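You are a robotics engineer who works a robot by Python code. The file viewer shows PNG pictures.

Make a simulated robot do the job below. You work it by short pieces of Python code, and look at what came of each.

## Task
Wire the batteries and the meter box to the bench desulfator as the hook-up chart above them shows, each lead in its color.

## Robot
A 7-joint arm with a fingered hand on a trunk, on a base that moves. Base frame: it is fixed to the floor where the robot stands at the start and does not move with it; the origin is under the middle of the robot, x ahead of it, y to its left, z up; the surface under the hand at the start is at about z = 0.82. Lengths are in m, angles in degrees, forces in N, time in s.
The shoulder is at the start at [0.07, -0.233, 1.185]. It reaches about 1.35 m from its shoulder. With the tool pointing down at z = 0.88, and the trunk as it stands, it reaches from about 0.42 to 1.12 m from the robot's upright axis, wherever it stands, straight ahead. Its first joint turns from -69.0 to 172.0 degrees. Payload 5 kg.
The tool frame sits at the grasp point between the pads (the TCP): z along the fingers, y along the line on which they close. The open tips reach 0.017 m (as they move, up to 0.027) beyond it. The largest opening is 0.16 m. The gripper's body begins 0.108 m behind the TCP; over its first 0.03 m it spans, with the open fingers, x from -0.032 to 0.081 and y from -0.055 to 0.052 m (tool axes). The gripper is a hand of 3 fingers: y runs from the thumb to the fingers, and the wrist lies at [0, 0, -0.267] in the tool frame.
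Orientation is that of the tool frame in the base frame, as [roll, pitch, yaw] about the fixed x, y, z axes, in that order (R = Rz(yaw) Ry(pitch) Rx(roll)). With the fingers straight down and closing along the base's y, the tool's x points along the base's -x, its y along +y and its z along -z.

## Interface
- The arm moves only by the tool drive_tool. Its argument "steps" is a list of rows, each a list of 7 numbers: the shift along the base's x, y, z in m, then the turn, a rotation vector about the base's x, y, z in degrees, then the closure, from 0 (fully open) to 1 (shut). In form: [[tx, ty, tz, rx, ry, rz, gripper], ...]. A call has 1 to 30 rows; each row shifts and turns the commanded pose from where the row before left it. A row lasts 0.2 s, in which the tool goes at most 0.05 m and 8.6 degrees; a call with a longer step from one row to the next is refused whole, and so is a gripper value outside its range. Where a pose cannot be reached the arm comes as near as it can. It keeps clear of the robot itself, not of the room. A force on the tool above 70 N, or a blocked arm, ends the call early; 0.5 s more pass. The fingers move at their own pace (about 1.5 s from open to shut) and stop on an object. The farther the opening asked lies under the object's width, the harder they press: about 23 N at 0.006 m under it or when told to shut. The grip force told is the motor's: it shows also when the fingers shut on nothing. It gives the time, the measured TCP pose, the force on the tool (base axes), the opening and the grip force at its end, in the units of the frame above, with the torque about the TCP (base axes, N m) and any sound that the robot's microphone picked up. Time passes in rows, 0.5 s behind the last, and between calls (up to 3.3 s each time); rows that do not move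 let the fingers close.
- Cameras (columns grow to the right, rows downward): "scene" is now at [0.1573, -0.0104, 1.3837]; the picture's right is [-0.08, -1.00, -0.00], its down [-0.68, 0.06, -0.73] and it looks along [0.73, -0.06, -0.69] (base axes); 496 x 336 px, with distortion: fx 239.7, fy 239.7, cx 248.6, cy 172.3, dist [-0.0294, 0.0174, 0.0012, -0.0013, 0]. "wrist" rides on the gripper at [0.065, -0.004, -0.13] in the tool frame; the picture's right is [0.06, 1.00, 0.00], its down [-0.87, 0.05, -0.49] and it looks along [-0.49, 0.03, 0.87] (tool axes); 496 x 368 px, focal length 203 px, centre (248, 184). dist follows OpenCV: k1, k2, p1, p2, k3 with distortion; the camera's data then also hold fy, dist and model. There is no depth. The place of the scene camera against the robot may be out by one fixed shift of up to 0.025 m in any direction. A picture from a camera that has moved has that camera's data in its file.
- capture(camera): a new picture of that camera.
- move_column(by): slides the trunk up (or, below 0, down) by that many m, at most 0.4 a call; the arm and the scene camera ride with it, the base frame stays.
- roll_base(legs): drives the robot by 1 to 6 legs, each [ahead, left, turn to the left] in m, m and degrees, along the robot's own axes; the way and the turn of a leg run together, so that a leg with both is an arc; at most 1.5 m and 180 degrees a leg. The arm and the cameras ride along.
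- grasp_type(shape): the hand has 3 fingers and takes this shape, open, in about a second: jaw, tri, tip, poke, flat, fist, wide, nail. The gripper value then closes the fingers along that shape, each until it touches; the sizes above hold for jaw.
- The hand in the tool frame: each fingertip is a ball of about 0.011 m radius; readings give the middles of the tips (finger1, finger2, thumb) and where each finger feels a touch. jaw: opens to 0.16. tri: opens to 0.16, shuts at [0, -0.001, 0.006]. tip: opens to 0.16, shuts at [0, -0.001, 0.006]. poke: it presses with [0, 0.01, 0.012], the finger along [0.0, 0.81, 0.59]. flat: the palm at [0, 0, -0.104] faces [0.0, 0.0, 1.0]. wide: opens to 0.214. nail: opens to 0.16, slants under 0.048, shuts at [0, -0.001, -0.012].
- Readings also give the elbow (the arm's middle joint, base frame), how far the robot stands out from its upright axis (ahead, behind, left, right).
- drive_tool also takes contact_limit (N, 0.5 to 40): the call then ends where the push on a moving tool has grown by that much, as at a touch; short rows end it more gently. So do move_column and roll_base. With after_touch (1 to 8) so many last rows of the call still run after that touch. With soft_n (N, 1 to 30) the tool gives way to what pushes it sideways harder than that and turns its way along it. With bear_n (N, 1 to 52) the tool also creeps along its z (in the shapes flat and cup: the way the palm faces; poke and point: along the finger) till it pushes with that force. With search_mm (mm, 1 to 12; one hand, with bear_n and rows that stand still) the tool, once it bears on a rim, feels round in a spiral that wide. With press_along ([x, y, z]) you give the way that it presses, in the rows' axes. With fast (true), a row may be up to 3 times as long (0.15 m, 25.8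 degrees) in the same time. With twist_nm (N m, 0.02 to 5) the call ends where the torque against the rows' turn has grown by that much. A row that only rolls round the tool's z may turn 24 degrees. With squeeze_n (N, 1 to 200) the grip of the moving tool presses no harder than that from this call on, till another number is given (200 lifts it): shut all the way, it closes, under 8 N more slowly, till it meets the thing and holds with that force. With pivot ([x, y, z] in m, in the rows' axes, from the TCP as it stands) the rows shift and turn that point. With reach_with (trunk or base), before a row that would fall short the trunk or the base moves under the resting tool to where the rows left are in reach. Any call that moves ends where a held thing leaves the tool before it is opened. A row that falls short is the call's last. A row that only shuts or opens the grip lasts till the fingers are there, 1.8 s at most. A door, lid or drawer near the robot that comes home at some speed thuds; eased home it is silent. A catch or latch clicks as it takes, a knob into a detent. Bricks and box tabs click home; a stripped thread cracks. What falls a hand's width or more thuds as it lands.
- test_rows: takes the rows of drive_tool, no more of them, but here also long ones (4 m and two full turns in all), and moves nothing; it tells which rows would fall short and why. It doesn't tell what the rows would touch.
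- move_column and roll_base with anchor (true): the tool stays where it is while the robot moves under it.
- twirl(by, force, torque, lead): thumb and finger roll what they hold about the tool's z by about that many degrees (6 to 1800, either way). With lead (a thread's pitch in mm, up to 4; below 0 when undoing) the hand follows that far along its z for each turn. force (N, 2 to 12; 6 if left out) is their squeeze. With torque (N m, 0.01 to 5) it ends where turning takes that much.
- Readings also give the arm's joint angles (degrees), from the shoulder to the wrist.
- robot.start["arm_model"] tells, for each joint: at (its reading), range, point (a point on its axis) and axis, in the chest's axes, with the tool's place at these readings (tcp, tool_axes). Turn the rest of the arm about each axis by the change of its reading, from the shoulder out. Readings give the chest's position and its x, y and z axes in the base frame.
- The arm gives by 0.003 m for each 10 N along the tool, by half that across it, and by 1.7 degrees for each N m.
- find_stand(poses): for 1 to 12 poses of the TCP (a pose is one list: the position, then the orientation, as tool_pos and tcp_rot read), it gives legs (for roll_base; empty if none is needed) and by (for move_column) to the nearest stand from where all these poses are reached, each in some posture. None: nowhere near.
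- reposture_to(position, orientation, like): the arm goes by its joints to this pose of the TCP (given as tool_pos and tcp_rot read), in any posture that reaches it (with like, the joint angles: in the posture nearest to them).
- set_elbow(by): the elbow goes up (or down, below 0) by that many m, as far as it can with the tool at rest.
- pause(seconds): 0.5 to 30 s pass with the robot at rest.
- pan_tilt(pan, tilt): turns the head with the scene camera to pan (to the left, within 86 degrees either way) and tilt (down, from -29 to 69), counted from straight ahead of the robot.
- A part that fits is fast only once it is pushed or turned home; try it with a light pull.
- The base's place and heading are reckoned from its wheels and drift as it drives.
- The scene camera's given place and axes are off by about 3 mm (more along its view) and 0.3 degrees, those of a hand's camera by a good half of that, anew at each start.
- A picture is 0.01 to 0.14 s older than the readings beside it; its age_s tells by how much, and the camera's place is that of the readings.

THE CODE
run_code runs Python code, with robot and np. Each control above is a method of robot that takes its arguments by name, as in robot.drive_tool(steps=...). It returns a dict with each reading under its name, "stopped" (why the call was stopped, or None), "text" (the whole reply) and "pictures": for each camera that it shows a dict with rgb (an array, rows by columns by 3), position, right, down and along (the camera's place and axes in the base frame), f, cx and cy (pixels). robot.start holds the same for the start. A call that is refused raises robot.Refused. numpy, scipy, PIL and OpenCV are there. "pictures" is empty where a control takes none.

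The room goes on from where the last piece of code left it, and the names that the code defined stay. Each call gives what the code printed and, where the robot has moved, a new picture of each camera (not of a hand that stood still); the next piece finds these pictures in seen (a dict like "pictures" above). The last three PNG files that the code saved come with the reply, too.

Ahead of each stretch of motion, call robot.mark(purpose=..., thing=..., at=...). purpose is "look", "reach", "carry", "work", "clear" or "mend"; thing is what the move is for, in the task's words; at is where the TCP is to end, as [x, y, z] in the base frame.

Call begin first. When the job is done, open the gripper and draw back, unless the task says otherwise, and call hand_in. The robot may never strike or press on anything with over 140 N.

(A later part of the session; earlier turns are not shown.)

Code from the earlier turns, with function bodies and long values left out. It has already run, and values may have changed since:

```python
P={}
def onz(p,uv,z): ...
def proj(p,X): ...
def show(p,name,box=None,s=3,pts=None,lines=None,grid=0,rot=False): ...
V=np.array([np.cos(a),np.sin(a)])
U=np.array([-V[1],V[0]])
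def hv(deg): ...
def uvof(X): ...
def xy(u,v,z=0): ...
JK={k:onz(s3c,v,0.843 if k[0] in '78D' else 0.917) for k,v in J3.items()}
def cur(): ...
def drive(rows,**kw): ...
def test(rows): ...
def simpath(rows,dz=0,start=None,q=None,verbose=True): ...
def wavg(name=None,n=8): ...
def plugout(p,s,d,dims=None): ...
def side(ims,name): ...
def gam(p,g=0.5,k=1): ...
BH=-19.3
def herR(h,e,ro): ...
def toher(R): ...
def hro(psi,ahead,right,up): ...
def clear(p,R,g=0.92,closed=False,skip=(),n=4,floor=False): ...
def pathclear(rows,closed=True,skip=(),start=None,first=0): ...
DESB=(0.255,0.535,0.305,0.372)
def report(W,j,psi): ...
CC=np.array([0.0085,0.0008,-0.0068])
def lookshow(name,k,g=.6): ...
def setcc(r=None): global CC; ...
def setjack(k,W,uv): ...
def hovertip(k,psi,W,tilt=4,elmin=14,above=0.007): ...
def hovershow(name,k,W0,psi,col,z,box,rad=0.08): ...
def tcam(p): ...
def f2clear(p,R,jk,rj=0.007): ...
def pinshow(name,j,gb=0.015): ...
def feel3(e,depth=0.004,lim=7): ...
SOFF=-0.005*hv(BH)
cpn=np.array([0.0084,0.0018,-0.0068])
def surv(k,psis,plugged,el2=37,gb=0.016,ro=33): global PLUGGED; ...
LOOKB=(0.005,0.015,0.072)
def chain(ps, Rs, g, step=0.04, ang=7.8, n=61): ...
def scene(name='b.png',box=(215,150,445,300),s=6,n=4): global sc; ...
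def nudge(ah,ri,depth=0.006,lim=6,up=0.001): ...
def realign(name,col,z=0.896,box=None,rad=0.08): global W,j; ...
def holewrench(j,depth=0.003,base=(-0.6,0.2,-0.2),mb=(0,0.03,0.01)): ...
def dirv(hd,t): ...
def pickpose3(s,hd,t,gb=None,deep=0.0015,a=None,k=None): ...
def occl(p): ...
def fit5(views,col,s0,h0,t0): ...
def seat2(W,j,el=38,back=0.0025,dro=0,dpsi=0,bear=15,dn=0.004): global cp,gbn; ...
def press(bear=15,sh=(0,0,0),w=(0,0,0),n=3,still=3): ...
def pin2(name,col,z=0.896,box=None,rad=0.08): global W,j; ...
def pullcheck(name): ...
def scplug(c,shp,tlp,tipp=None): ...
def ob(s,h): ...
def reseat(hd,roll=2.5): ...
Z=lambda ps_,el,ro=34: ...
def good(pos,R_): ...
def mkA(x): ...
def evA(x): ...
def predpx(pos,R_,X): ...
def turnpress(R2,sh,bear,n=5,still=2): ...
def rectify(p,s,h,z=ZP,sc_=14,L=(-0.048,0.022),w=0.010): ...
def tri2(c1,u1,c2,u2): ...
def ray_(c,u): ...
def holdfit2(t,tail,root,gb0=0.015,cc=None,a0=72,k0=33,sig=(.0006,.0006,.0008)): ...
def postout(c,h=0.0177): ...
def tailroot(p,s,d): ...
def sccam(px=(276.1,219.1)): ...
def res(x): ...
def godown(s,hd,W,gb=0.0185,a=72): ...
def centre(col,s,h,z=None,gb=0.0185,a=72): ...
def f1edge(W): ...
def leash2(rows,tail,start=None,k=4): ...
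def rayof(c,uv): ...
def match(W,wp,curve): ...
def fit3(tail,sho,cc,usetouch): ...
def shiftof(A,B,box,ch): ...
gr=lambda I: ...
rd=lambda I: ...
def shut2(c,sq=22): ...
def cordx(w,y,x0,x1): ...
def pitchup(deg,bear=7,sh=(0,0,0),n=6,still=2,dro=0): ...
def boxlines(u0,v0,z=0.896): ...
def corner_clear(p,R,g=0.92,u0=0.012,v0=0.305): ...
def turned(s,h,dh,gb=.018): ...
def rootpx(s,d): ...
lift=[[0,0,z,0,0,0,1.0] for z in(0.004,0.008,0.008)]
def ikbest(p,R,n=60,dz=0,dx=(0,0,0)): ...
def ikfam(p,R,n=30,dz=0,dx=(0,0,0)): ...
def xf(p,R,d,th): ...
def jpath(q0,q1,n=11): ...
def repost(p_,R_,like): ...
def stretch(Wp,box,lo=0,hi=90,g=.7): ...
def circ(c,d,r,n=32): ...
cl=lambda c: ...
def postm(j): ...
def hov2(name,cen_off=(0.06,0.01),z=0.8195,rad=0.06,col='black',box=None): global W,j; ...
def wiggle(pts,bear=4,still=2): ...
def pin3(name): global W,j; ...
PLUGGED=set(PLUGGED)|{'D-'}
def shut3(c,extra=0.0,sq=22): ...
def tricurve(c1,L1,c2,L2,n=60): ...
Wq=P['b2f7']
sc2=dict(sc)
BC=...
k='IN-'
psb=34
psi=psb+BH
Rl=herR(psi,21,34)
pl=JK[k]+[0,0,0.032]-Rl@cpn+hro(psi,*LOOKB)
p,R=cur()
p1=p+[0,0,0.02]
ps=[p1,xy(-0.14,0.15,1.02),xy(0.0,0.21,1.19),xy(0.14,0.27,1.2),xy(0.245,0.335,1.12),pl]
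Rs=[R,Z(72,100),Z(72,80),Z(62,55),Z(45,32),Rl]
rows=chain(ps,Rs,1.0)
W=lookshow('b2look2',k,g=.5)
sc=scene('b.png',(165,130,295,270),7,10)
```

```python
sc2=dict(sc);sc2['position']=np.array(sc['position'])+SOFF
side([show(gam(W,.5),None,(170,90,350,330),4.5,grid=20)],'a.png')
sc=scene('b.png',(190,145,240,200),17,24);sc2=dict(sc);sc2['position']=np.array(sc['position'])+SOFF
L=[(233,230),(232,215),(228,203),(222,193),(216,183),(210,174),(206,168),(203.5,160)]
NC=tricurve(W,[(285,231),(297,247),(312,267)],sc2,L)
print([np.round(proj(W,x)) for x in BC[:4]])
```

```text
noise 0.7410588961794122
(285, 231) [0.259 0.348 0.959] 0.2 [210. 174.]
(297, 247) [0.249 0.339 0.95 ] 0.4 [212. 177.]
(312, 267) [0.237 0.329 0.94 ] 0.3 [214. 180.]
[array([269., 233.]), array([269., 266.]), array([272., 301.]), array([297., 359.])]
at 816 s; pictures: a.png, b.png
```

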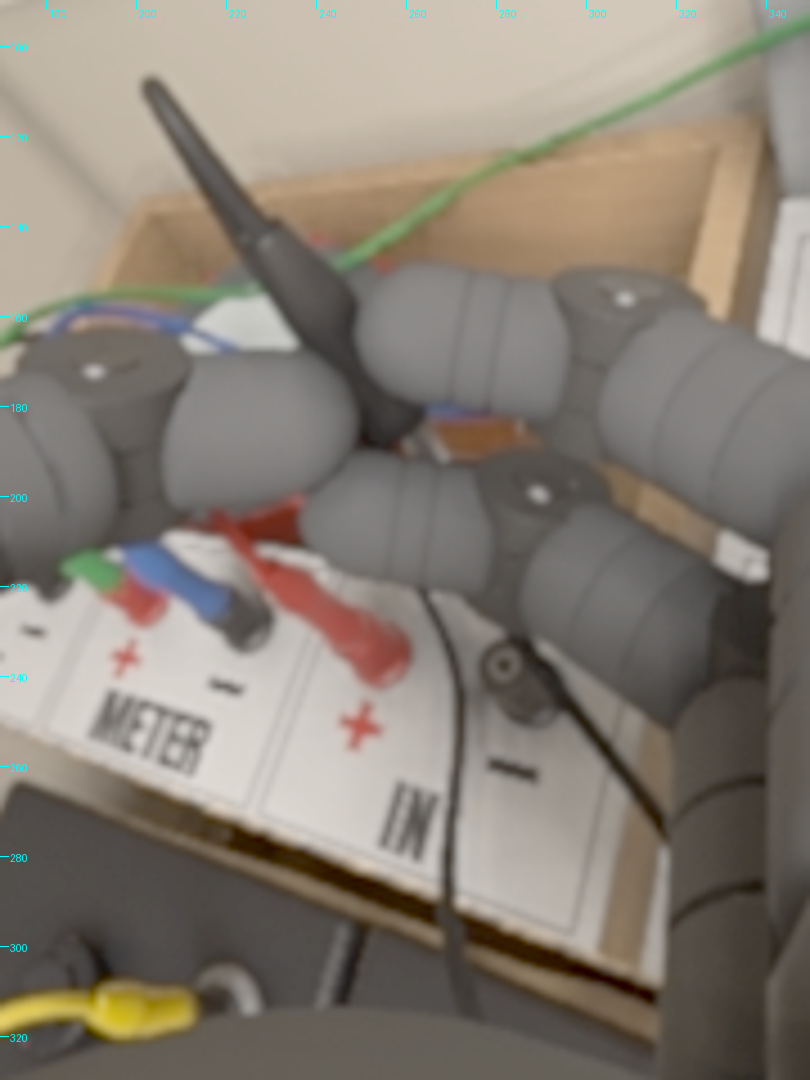

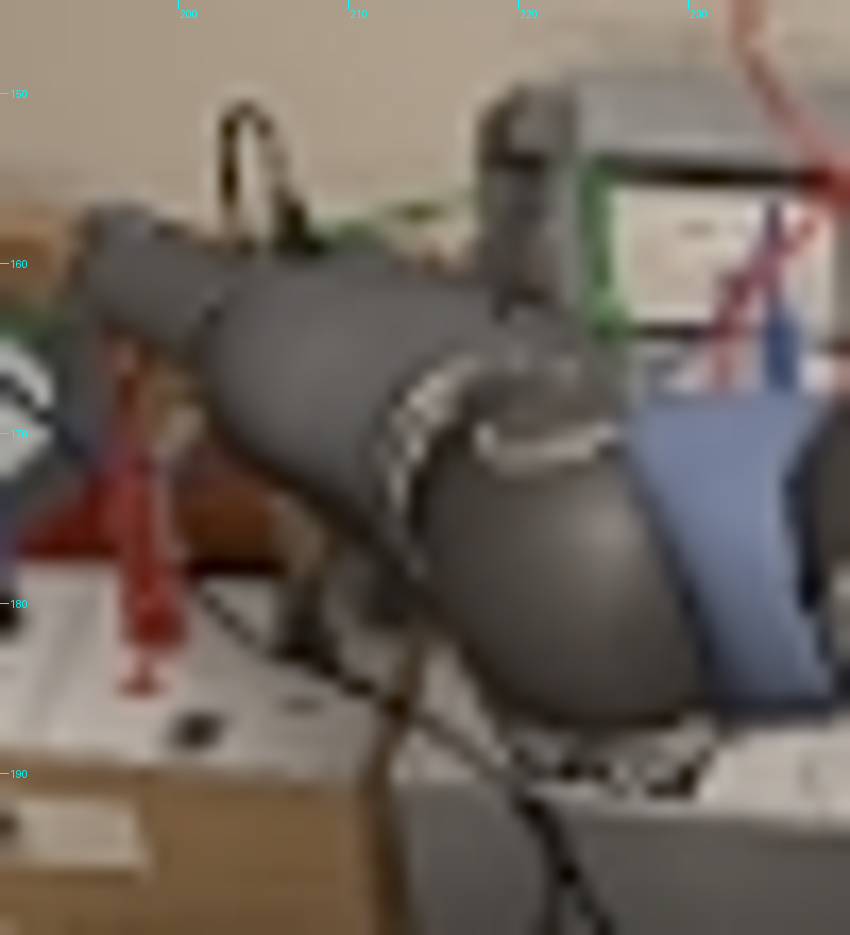

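```python
setcc();HS,HD=holdfit2(tcam(W),np.array((227.3,141.3)),np.array((260.5,186.5)),gb0=.015)
setjack(k,W,(281.5,237.3));W0=W
rows,ph,Ri=hovertip(k,psi,W,tilt=3,elmin=18,above=0.012)
r=drive(rows)
W,j,e=hovershow('b2h5',k,W0,psi,'black',0.896,DESB,0.08)
sc=scene('b.png',(180,145,250,215),13,10)
```

```text
hold [ 0.0084  0.0017 -0.0069 77.3067 33.8882  0.0143] res [ 0.7  0.8  0.4 -0.2 -0.1  0.1 -0.2  0.2] tip [-0.0161  0.0182 -0.0003]
IN- moved mm [-1.4  1.8  0. ]
el 18 [('boxes', (-0.0025, 'f2p')), ('SWI', (0.0037, 'f1p')), ('IN+plug', (0.0115, 'thm')), ('IN+', (0.0196, 'f2n'))]
pos [1.096, 0.4491, 0.9474] rot [-120.4, -52.2, -50.5] F [0.1, 0.3, -0.4] M [-0.01, 0.02, 0.02] open 0.0 gf 9.2 q [71.7, 24.5, -116.1, 79.2, 21.4, -41.8, -144.6] STOP: None
    fingertips: [[0.0148, 0.0121, -0.0109], [-0.0153, 0.0052, -0.0143], [-0.0004, -0.0093, -0.0129]]
    touch: [[0.0116, 0.0043, -0.0071], -, [0.0054, -0.0019, -0.0077]]
    joints allow a turn about the tool's z of: [290.0, -60.0]
align mm [ 1.52  2.41 -0.01] ncc 0.59 n 5168
tip->jack ahead 3.2 right -3.0 down 11.4 mm pin lean ahead -5.4 right 0.1 deg
noise 0.7059477302927247
at 818 s; pictures: scene, wrist, a.png, b.png
```

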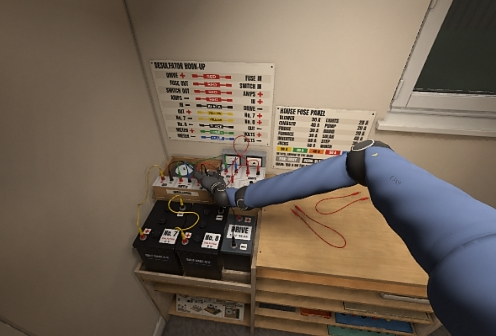

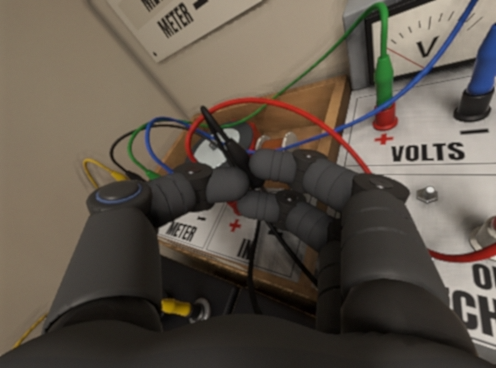

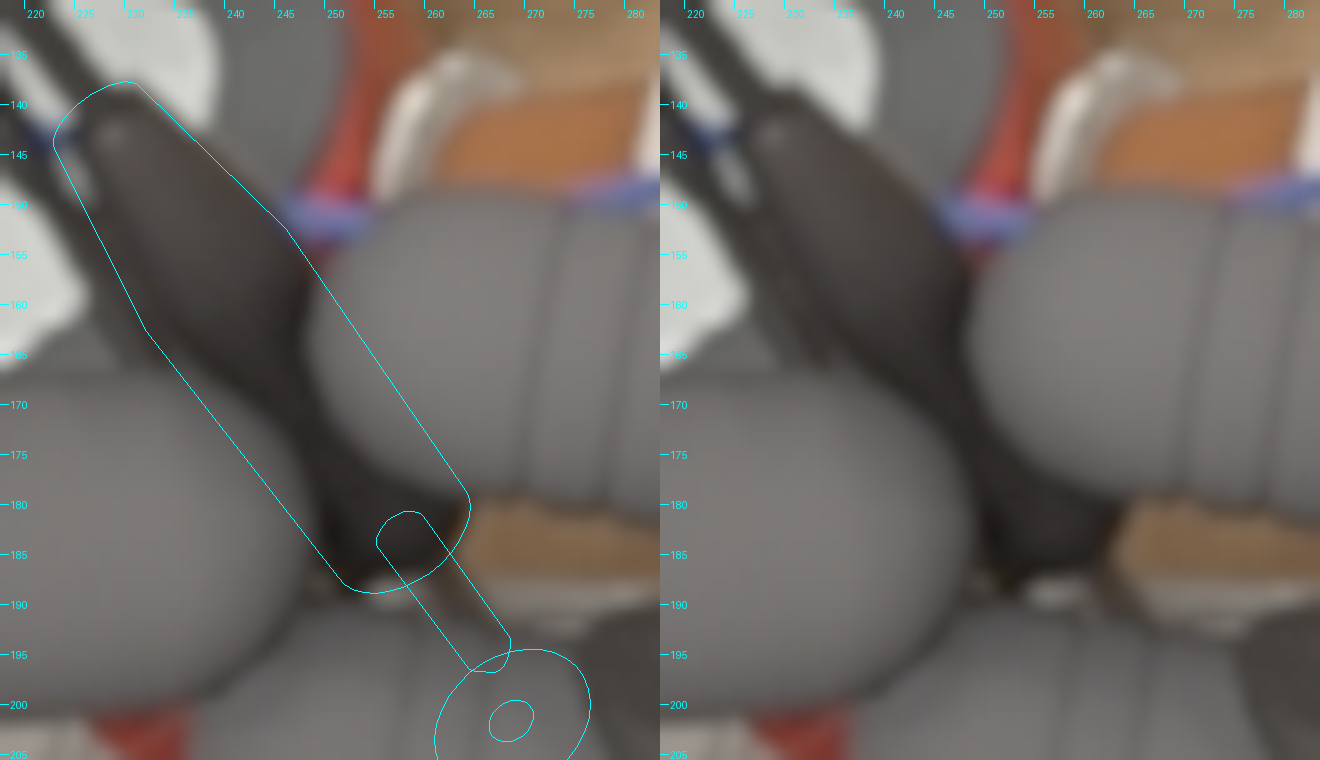

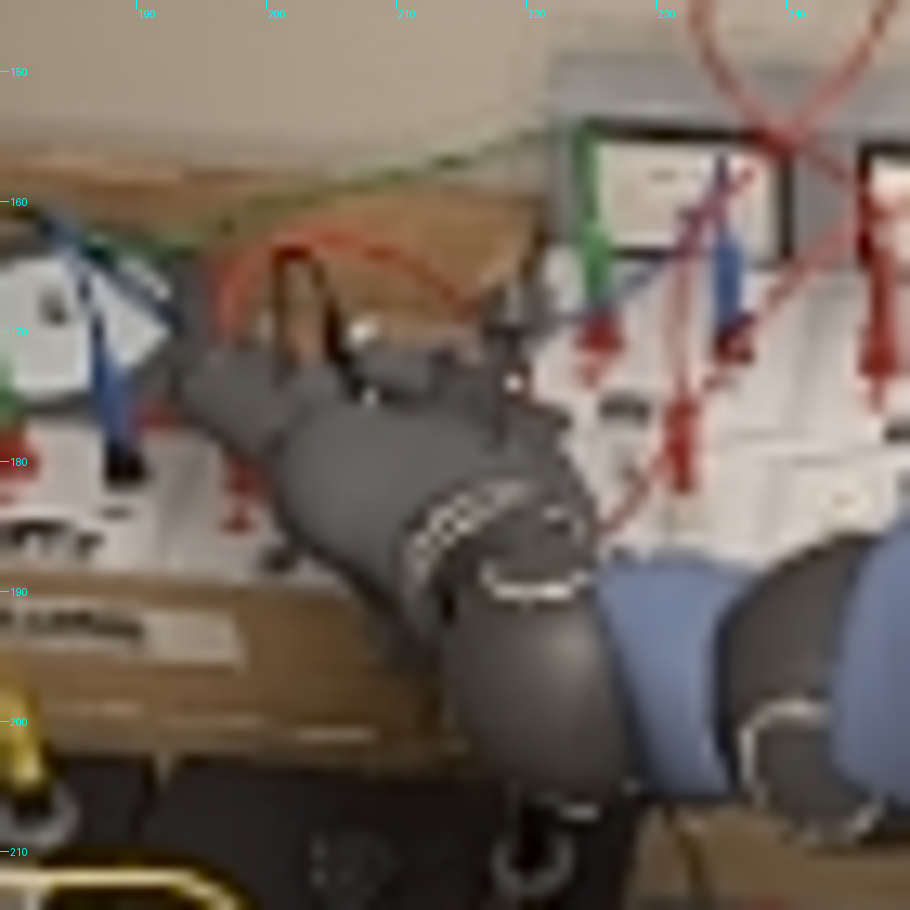

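```python
side([show(gam(W0,.6),None,(170,200,330,320),4.3,grid=10),show(gam(W,.6),None,(160,185,320,305),4.3,grid=10)],'a.png')
def ortho(Wp,c,z,rad,res=0.0005):
    import cv2
    g=np.arange(-rad,rad,res);A,B=np.meshgrid(g,g);X=np.array([c[0],c[1],z])+(-A[...,None])*np.r_[U,0]+(-B[...,None])*np.r_[V,0]
    uv=proj(Wp,X.reshape(-1,3)).reshape(A.shape+(2,)).astype('f4');return cv2.remap(Wp['rgb'],uv[...,0],uv[...,1],cv2.INTER_CUBIC)
from PIL import Image
o0=ortho(gam(W0,.7),JK[k]+hro(BH,0,-0.02,0),0.896,0.1,0.0003);o1=ortho(gam(W,.7),JK[k]+hro(BH,0,-0.02,0),0.896,0.1,0.0003)
Image.fromarray(np.hstack([o0,o1])).save('b.png')
```

```text
at 818 s; pictures: a.png, b.png
```

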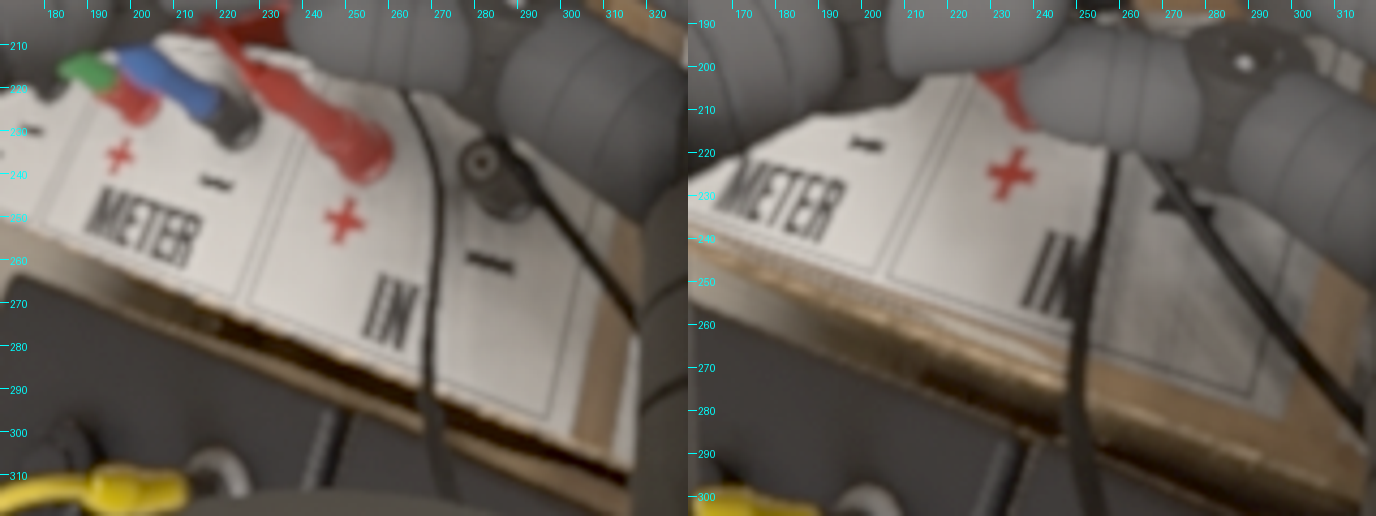

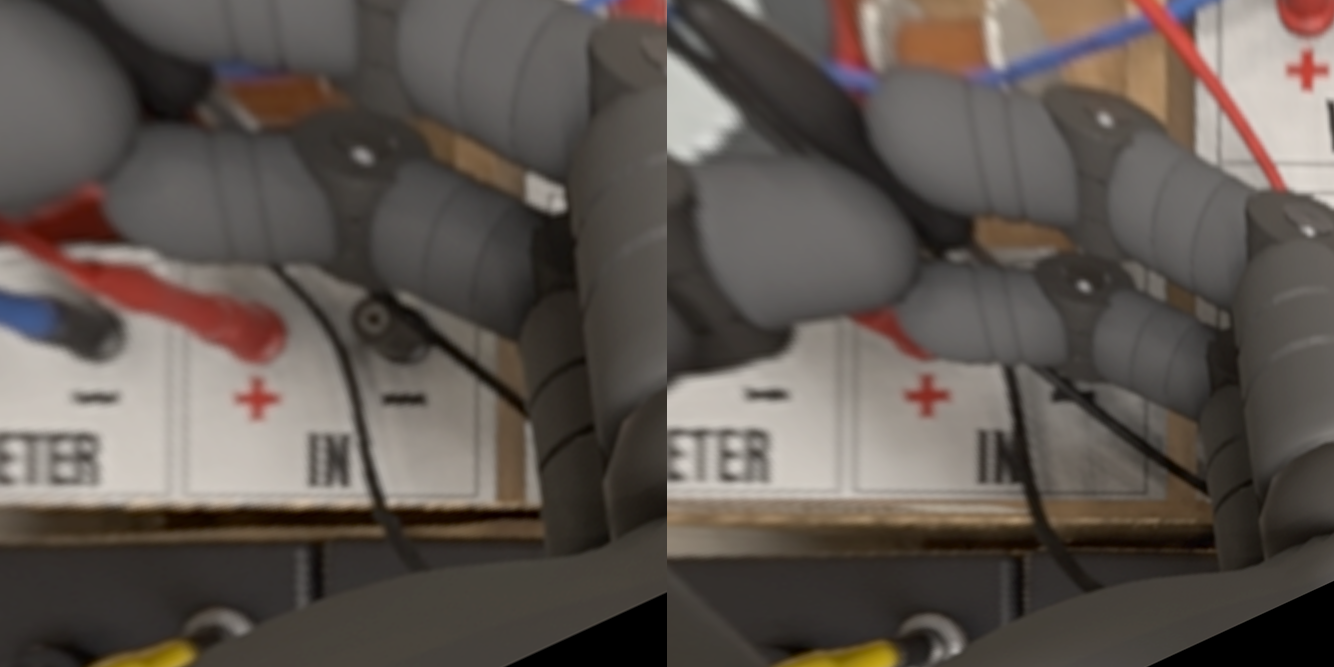

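```python
import cv2
def align2(Wa,Wb,pts,z,half=0.011,srch=0.005,res=0.00025,vb=True):
    o=[]
    for c in pts:
        f=lambda Wp,r_:(lambda g:g-cv2.GaussianBlur(g,(0,0),0.004/res))(np.log(ortho(Wp,c,z,r_,res).astype('f4')[...,1]+8))
        A=f(Wa,half+srch);n=int(round(srch/res));A=A[n:-n,n:-n];B=f(Wb,half+srch)
        m=cv2.matchTemplate(B,A,cv2.TM_CCOEFF_NORMED);iy,ix=np.unravel_index(np.argmax(m),m.shape)
        d=-(ix-n)*res*np.r_[U,0]-(iy-n)*res*np.r_[V,0];o.append((d,m.max()))
        if vb:print('  patch',np.round(uvof(c)[:2],3),np.round(d[:2]*1e3,2),'ncc %.2f'%m.max())
    w=np.array([max(x[1]-0.7,0.001)**2 for x in o]);return (np.array([x[0] for x in o])*w[:,None]).sum(0)/w.sum()
MK=[onz(W0,uv,0.896) for uv in((249.5,251),(219.5,242.3),(296,295),(226,266),(208,254))]
def hov3(name,z=0.896):
    global W,j
    W=wavg(name,16) if name else W;dx=align2(W0,W,MK,z);j=JK[k]+dx;e=report(W,j,psi);print(f2clear(W['tp'],W['tR'],j))
    side([show(gam(W,.5),None,(218,130,284,206),10,grid=5,lines=postm(j)[:2]+list(plugout(tcam(W),HS,HD))),show(stretch(W,None,hi=120),None,(245,170,285,205),16,grid=5)],'a.png');return e
e=hov3(None);print(clear(W['tp']-[0,0,0.012],W['tR'],closed=True,skip=(k,)))
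```

```text
patch [0.324 0.334] [ 0.7  -1.04] ncc 0.97
  patch [0.372 0.334] [ 0.37 -1.98] ncc 0.85
  patch [0.259 0.306] [-4.8   1.42] ncc 0.40
  patch [0.349 0.309] [-6.14 -3.15] ncc 0.76
  patch [0.383 0.316] [ 0.61 -1.27] ncc 0.95
tip->jack ahead 1.3 right 0.3 down 11.4 mm pin lean ahead -5.4 right 0.1 deg
(np.float64(10.3), 'f2m')
[('boxes', (0.0031, 'f2p')), ('SWI', (0.0091, 'f1p')), ('IN+plug', (0.0136, 'thm')), ('IN+', (0.0231, 'f2n'))]
at 818 s; pictures: a.png
```

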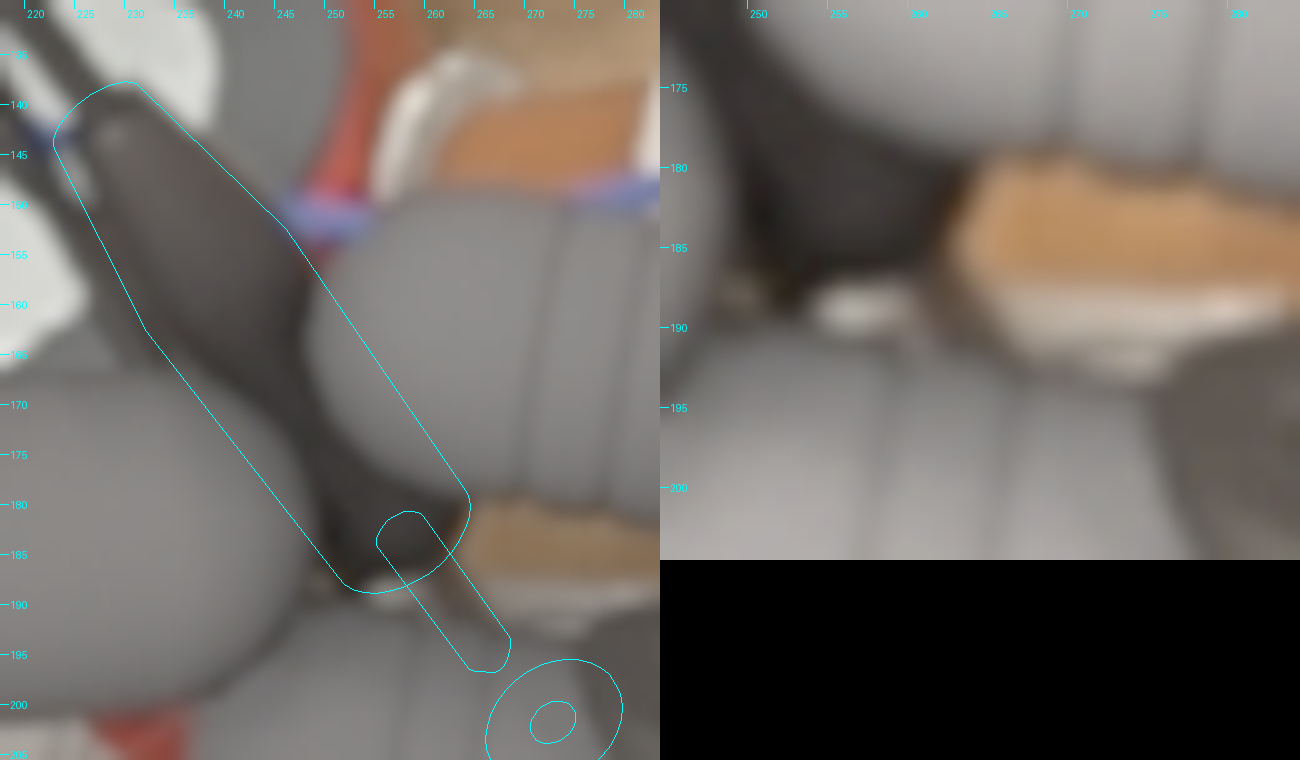

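```python
MK=[MK[0],MK[1],MK[4]];e=hov3(None)
robot.mark(purpose="work", thing="black plug into IN minus", at=list(map(float,cur()[0]+[0,0,-0.027])))
r=feel3(e+hro(psi,-0.0009,-0.0008,0),0.002,5)
e=hov3('b2f9');holewrench(j)
```

```text
patch [0.324 0.334] [ 0.7  -1.04] ncc 0.97
  patch [0.372 0.334] [ 0.37 -1.98] ncc 0.85
  patch [0.383 0.316] [ 0.61 -1.27] ncc 0.95
tip->jack ahead 1.4 right 0.3 down 11.4 mm pin lean ahead -5.4 right 0.1 deg
(np.float64(10.4), 'f2m')
pos [1.0958, 0.4497, 0.9399] rot [-120.6, -52.2, -50.3] F [-1.7, -0.6, 1.0] M [-0.03, 0.09, 0.0] open 0.0 gf 22.3 q [71.2, 24.1, -116.3, 78.3, 21.6, -41.3, -144.5] STOP: stopped in row 8: the force on the tool changed by as much as was asked; the commanded pose now lies on the row's line, as far along as the tool got
    fingertips: [[0.0148, 0.0121, -0.0109], [-0.0148, 0.0037, -0.0158], [-0.0002, -0.0076, -0.013]]
    touch: [[0.0103, 0.0053, -0.0078], -, [0.0038, -0.0032, -0.0074]]
    joints allow a turn about the tool's z of: [280.0, -60.0]
    stopped in row 8: the force on the tool changed by as much as was asked; the commanded pose now lies on the row's line, as far along as the tool got
  patch [0.324 0.334] [0.72 0.54] ncc 0.95
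  patch [0.372 0.334] [-0.01 -0.79] ncc 0.38
  patch [0.383 0.316] [0.8  0.78] ncc 0.94
tip->jack ahead 1.8 right -1.1 down 4.2 mm pin lean ahead -5.4 right 0.1 deg
(np.float64(5.3), 'f2d')
F [-1.1 -0.8  1.2] M at hole [ 0.002  0.023 -0.006]
at 820 s; pictures: scene, wrist, a.png
```

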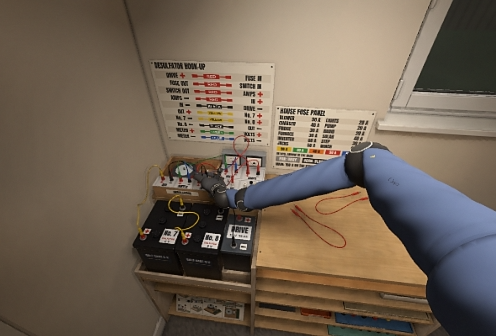

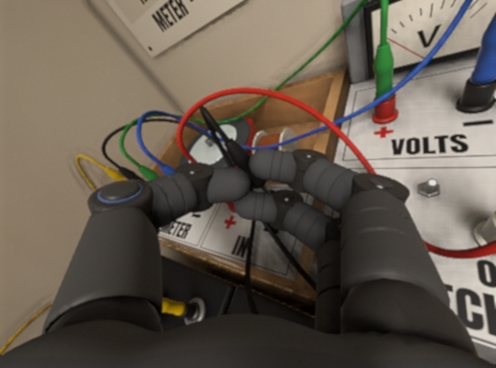

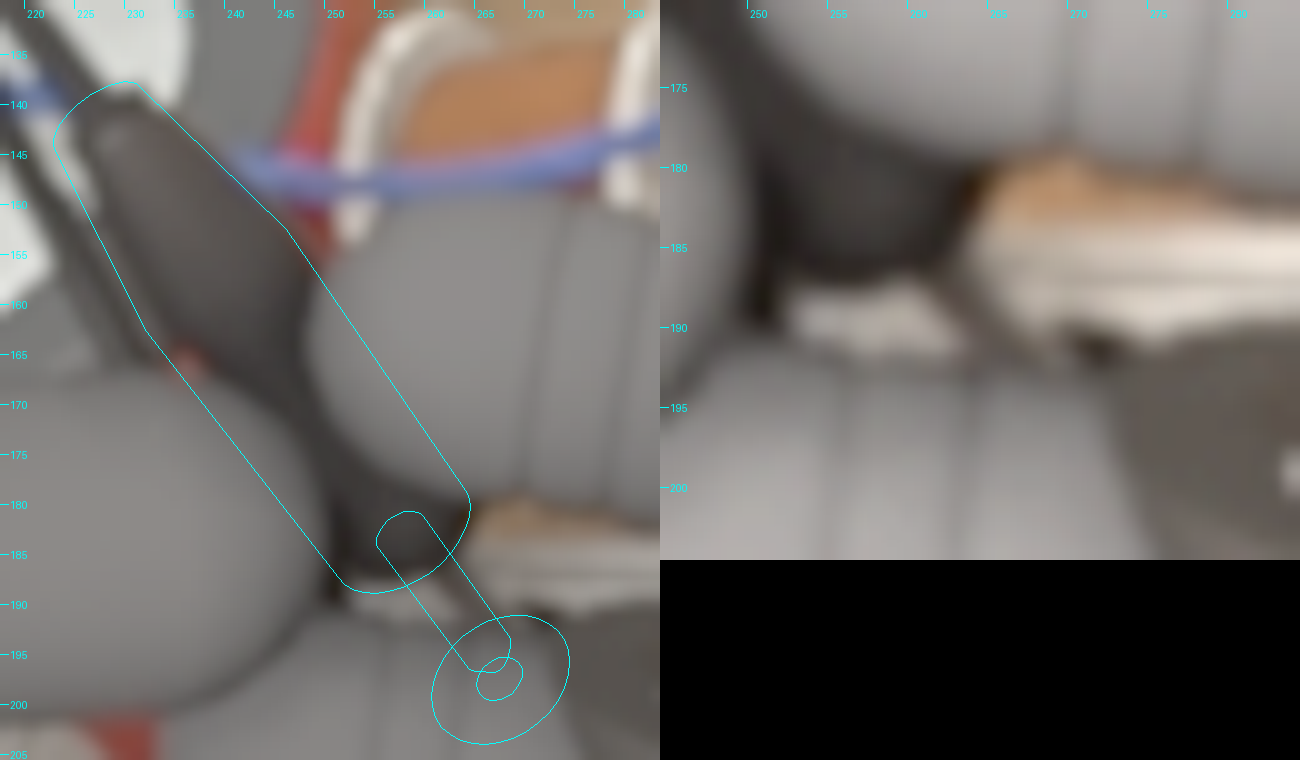

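```python
wiggle([(0,-0.4),(0,-0.8),(0,-1.2)],bear=4,still=3)
MK=[MK[0],MK[2]];e=hov3('b2f10');holewrench(j)
```

```text
pos [1.0956, 0.4502, 0.9378] rot [-120.7, -52.3, -50.3] F [-2.3, -3.2, 4.1] M [-0.17, 0.14, 0.02] open 0.0 gf 22.5 q [71.1, 24.0, -116.3, 78.2, 21.6, -41.5, -144.6] STOP: None
    mean force: [-2.85, -2.33, 3.77]
    fingertips: [[0.0148, 0.0121, -0.0109], [-0.0146, 0.0017, -0.0151], [-0.0002, -0.0076, -0.013]]
    touch: [[0.0114, 0.0051, -0.0069], [-0.0134, 0.0084, -0.0097], [0.0026, -0.0024, -0.008]]
    joints allow a turn about the tool's z of: [280.0, -60.0]
sank 2.1
  patch [0.324 0.334] [ 1.33 -0.73] ncc 0.93
  patch [0.383 0.316] [ 1.33 -0.73] ncc 0.93
tip->jack ahead 2.1 right 0.7 down 2.8 mm pin lean ahead -5.5 right 0.2 deg
(np.float64(4.6), 'f2d')
F [-1.7 -3.4  4.3] M at hole [-0.04   0.05   0.014]
at 822 s; pictures: scene, wrist, a.png
```

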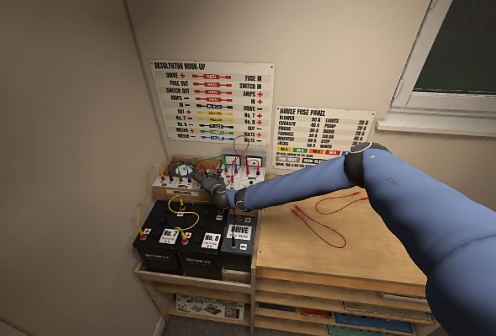

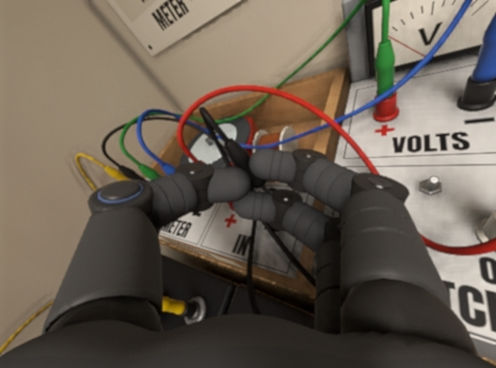

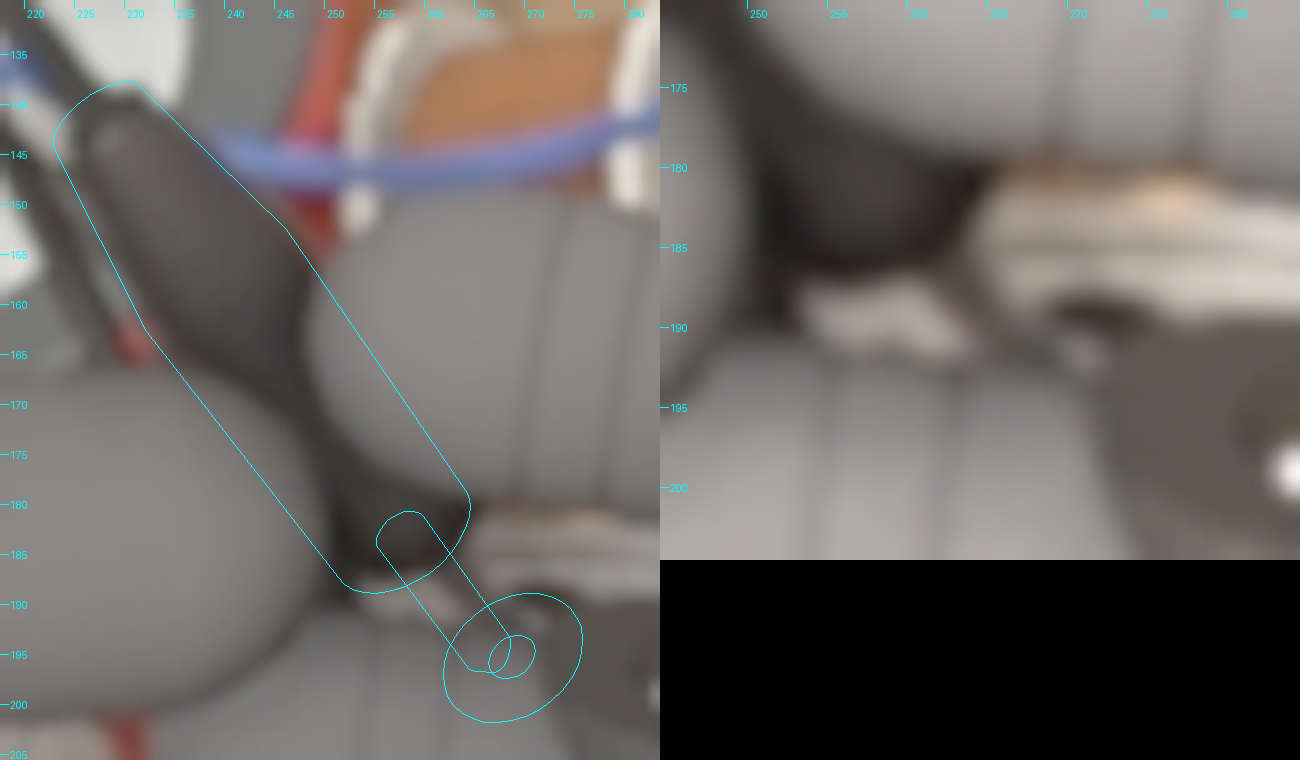

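```python
wiggle([(-0.4,0.3),(-0.8,0.6),(-1.2,0.9)],bear=7,still=3)
e=hov3('b2f11');holewrench(j)
```

```text
pos [1.0954, 0.4499, 0.9373] rot [-120.6, -52.3, -50.4] F [-2.5, 0.0, 5.3] M [-0.13, 0.18, -0.01] open 0.0 gf 21.6 q [71.0, 24.0, -116.3, 78.2, 21.8, -41.4, -144.6] STOP: None
    mean force: [-1.49, -0.41, 5.79]
    fingertips: [[0.0149, 0.0107, -0.0106], [-0.0146, 0.0017, -0.0151], [-0.0002, -0.0076, -0.013]]
    touch: [[0.0111, 0.005, -0.0074], [-0.0115, 0.0069, -0.0103], [0.0018, -0.0022, -0.0079]]
    joints allow a turn about the tool's z of: [280.0, -60.0]
sank 0.5
  patch [0.324 0.334] [ 0.54 -0.72] ncc 0.93
  patch [0.383 0.316] [ 0.7  -1.04] ncc 0.91
tip->jack ahead 1.6 right 1.0 down 1.5 mm pin lean ahead -5.4 right 0.2 deg
(np.float64(3.4), 'f2d')
F [-1.9 -0.2  5.5] M at hole [-0.078  0.078 -0.005]
at 823 s; pictures: scene, wrist, a.png
```

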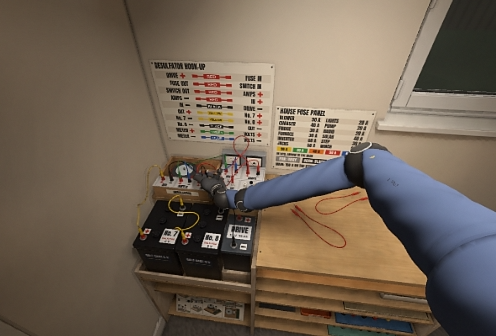

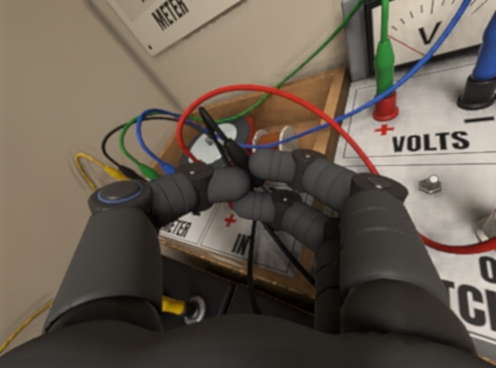

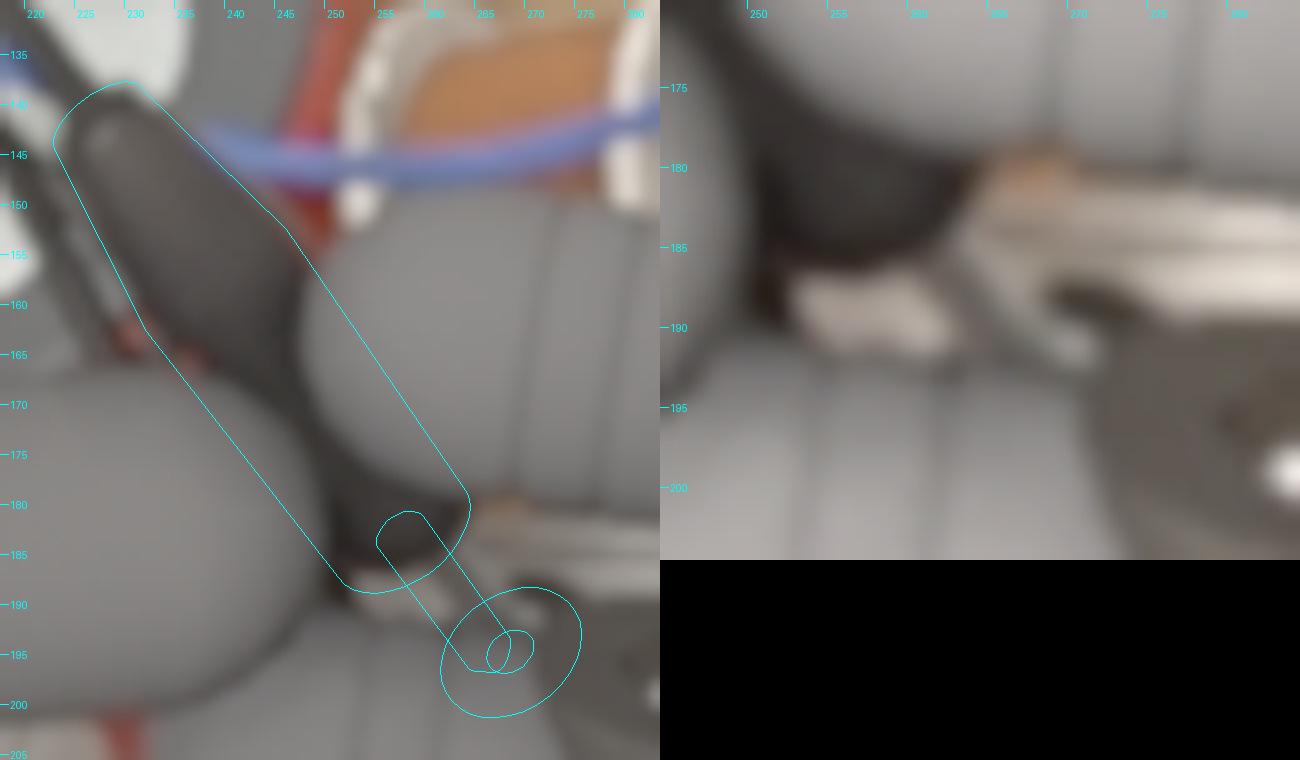

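```python
z0=cur()[0][2]
print(pitchup(8,6,sh=hro(psi,0.0,0,0),n=5,still=1));print('sank',(z0-cur()[0][2])*1e3)
e=hov3('b2f12');holewrench(j)
```

```text
pos [1.0949, 0.4502, 0.9347] rot [-130.7, -48.2, -42.6] F [2.5, 1.5, 6.4] M [-0.01, -0.03, 0.02] open 0.0 gf 22.1 q [72.0, 25.2, -111.5, 79.6, 7.3, -40.3, -138.7] STOP: None
    fingertips: [[0.0149, 0.0107, -0.0106], [-0.0154, 0.0016, -0.015], [0.0003, -0.0092, -0.0128]]
    touch: [[0.0116, 0.0041, -0.0071], -, [0.0029, -0.0026, -0.0072]]
    joints allow a turn about the tool's z of: [260.0, -70.0]
False
sank 2.6000000000000467
  patch [0.324 0.334] [ 1.03 -0.09] ncc 0.95
  patch [0.383 0.316] [1.35 0.06] ncc 0.55
tip->jack ahead 5.2 right -0.3 down -0.3 mm pin lean ahead -12.9 right -0.2 deg
(np.float64(4.6), 'f2d')
F [3.1 1.3 6.6] M at hole [ 0.012 -0.005 -0.011]
at 825 s; pictures: scene, wrist, a.png
```

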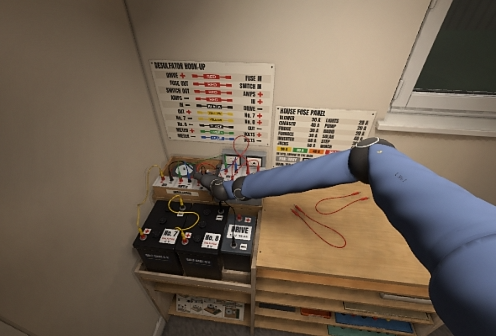

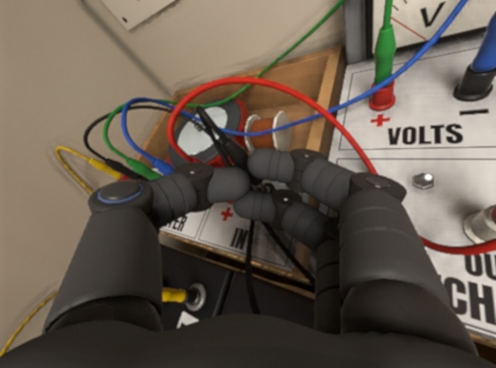

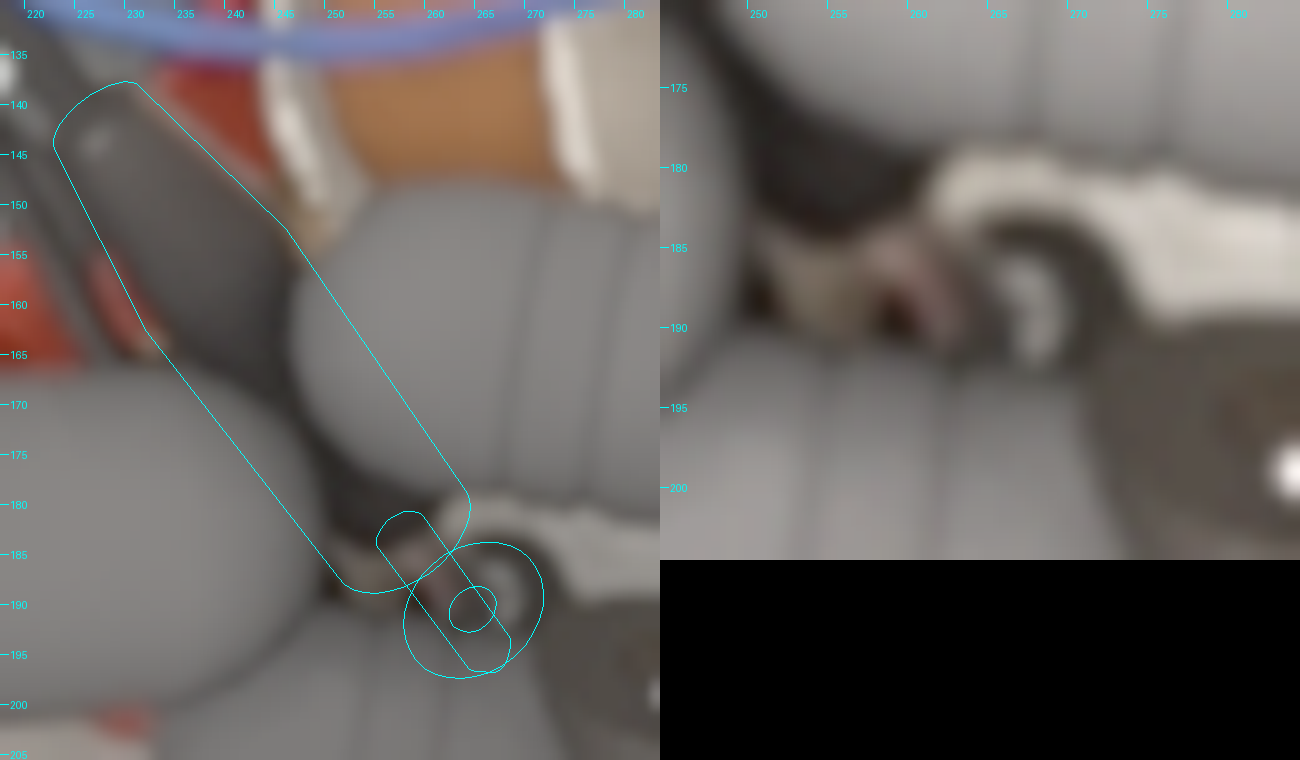

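```python
setcc();HS,HD=holdfit2(tcam(W),np.array((226.8,142.5)),np.array((258.7,182.8)),gb0=.012,a0=68)
j=onz(W,(265,190),JK[k][2]);report(W,j,psi);print(toher(cur()[1]),(HS-CC)@HD)
cp=HS-(HS-CC)@HD*HD;pw=W['tp']+W['tR']@cp;print((j-pw)@hv(psi),(j-pw)@hv(psi-90),pw[2]-j[2])
for el in(34,38,42,46,50):
    R2=herR(psi,el,34);pb=j+[0,0,0.0135]-R2@cp;print(el,clear(pb,R2,closed=True,skip=(k,),n=3),clear(pb,R2,g=0.955,skip=(k,),n=2))
```

```text
hold [ 0.0083  0.0016 -0.0063 66.8607 32.4486  0.012 ] res [ 1.1  1.4  0.7  0.  -0.2  0.2 -0.4  0.3] tip [-0.0135  0.0154  0.0047]
tip->jack ahead -0.6 right 0.7 down 0.9 mm pin lean ahead -2.5 right -1.5 deg
[14.7316 25.7627 34.1314] 0.012132281149247134
-0.001825393908805283 -3.185955638490005e-05 0.029029371123462377
34 [('boxes', (-0.0, 'f2m')), ('SWI', (0.0072, 'f1m')), ('IN+plug', (0.0086, 'thm'))] [('boxes', (-0.0061, 'f2m')), ('SWI', (0.0053, 'f1m'))]
38 [('boxes', (0.0022, 'f2m')), ('IN+plug', (0.0073, 'thm')), ('SWI', (0.0099, 'f1m'))] [('boxes', (-0.0036, 'f2m')), ('IN+plug', (0.006, 'thm'))]
42 [('boxes', (0.0044, 'f2m')), ('IN+plug', (0.006, 'thm')), ('SWI', (0.0123, 'f1m'))] [('boxes', (-0.001, 'f2m')), ('IN+plug', (0.0046, 'thm'))]
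46 [('IN+plug', (0.0047, 'thm')), ('boxes', (0.0067, 'f2m')), ('SWI', (0.0144, 'f1m'))] [('boxes', (0.0016, 'f2m')), ('IN+plug', (0.0032, 'thm'))]
50 [('IN+plug', (0.0034, 'thm')), ('boxes', (0.0091, 'f2m')), ('SWI', (0.0166, 'f1m'))] [('IN+plug', (0.0018, 'thm')), ('boxes', (0.0044, 'f2m'))]
at 825 s; pictures: none, as the robot has not moved
```

```python
gbn=(HS-CC)@HD;JK[k]=j.copy();W0=W;MK=[xy(0.324,0.334,0.896),xy(0.222,0.425,0.896),xy(0.197,0.41,0.896)]
z0=cur()[0][2]
print(press(11,sh=hro(psi,0.0003,0.0,0),w=(0.5,-2.0,0),n=3,still=2));print('sank',(z0-cur()[0][2])*1e3)
def pin4(name,z=0.896):
    global W,j
    W=wavg(name,12);j=JK[k]+align2(W0,W,MK,z)
    W=pinshow(name,j,gb=gbn);return holewrench(j)
pin4('b2s6')
```

```text
pos [1.0937, 0.4503, 0.9308] rot [-128.7, -49.4, -44.1] F [0.3, 0.3, 9.5] M [-0.01, -0.02, -0.01] open 0.0 gf 21.6 q [71.7, 24.8, -112.8, 79.2, 10.7, -40.8, -140.2] STOP: None
    mean force: [0.61, 0.99, 9.82]
    fingertips: [[0.0145, 0.0111, -0.011], [-0.0154, 0.0016, -0.015], [0.0003, -0.0092, -0.0128]]
    touch: [[0.0108, 0.0044, -0.007], -, [0.0036, -0.0016, -0.0081]]
    joints allow a turn about the tool's z of: [270.0, -60.0]
False
sank 3.9000000000000146
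  patch [0.324 0.334] [-0.4  -0.39] ncc 0.98
  patch [0.222 0.425] [-0.24  0.08] ncc 0.97
  patch [0.197 0.41 ] [-0.46  0.96] ncc 0.99
pinch rel jack mm: ahead 0.8 right -0.3 up 25.6 (np.float64(2.8), 'f2d')
F [0.9 0.1 9.7] M at hole [ 0.067 -0.048 -0.027]
at 826 s; pictures: scene, wrist, a.png
```

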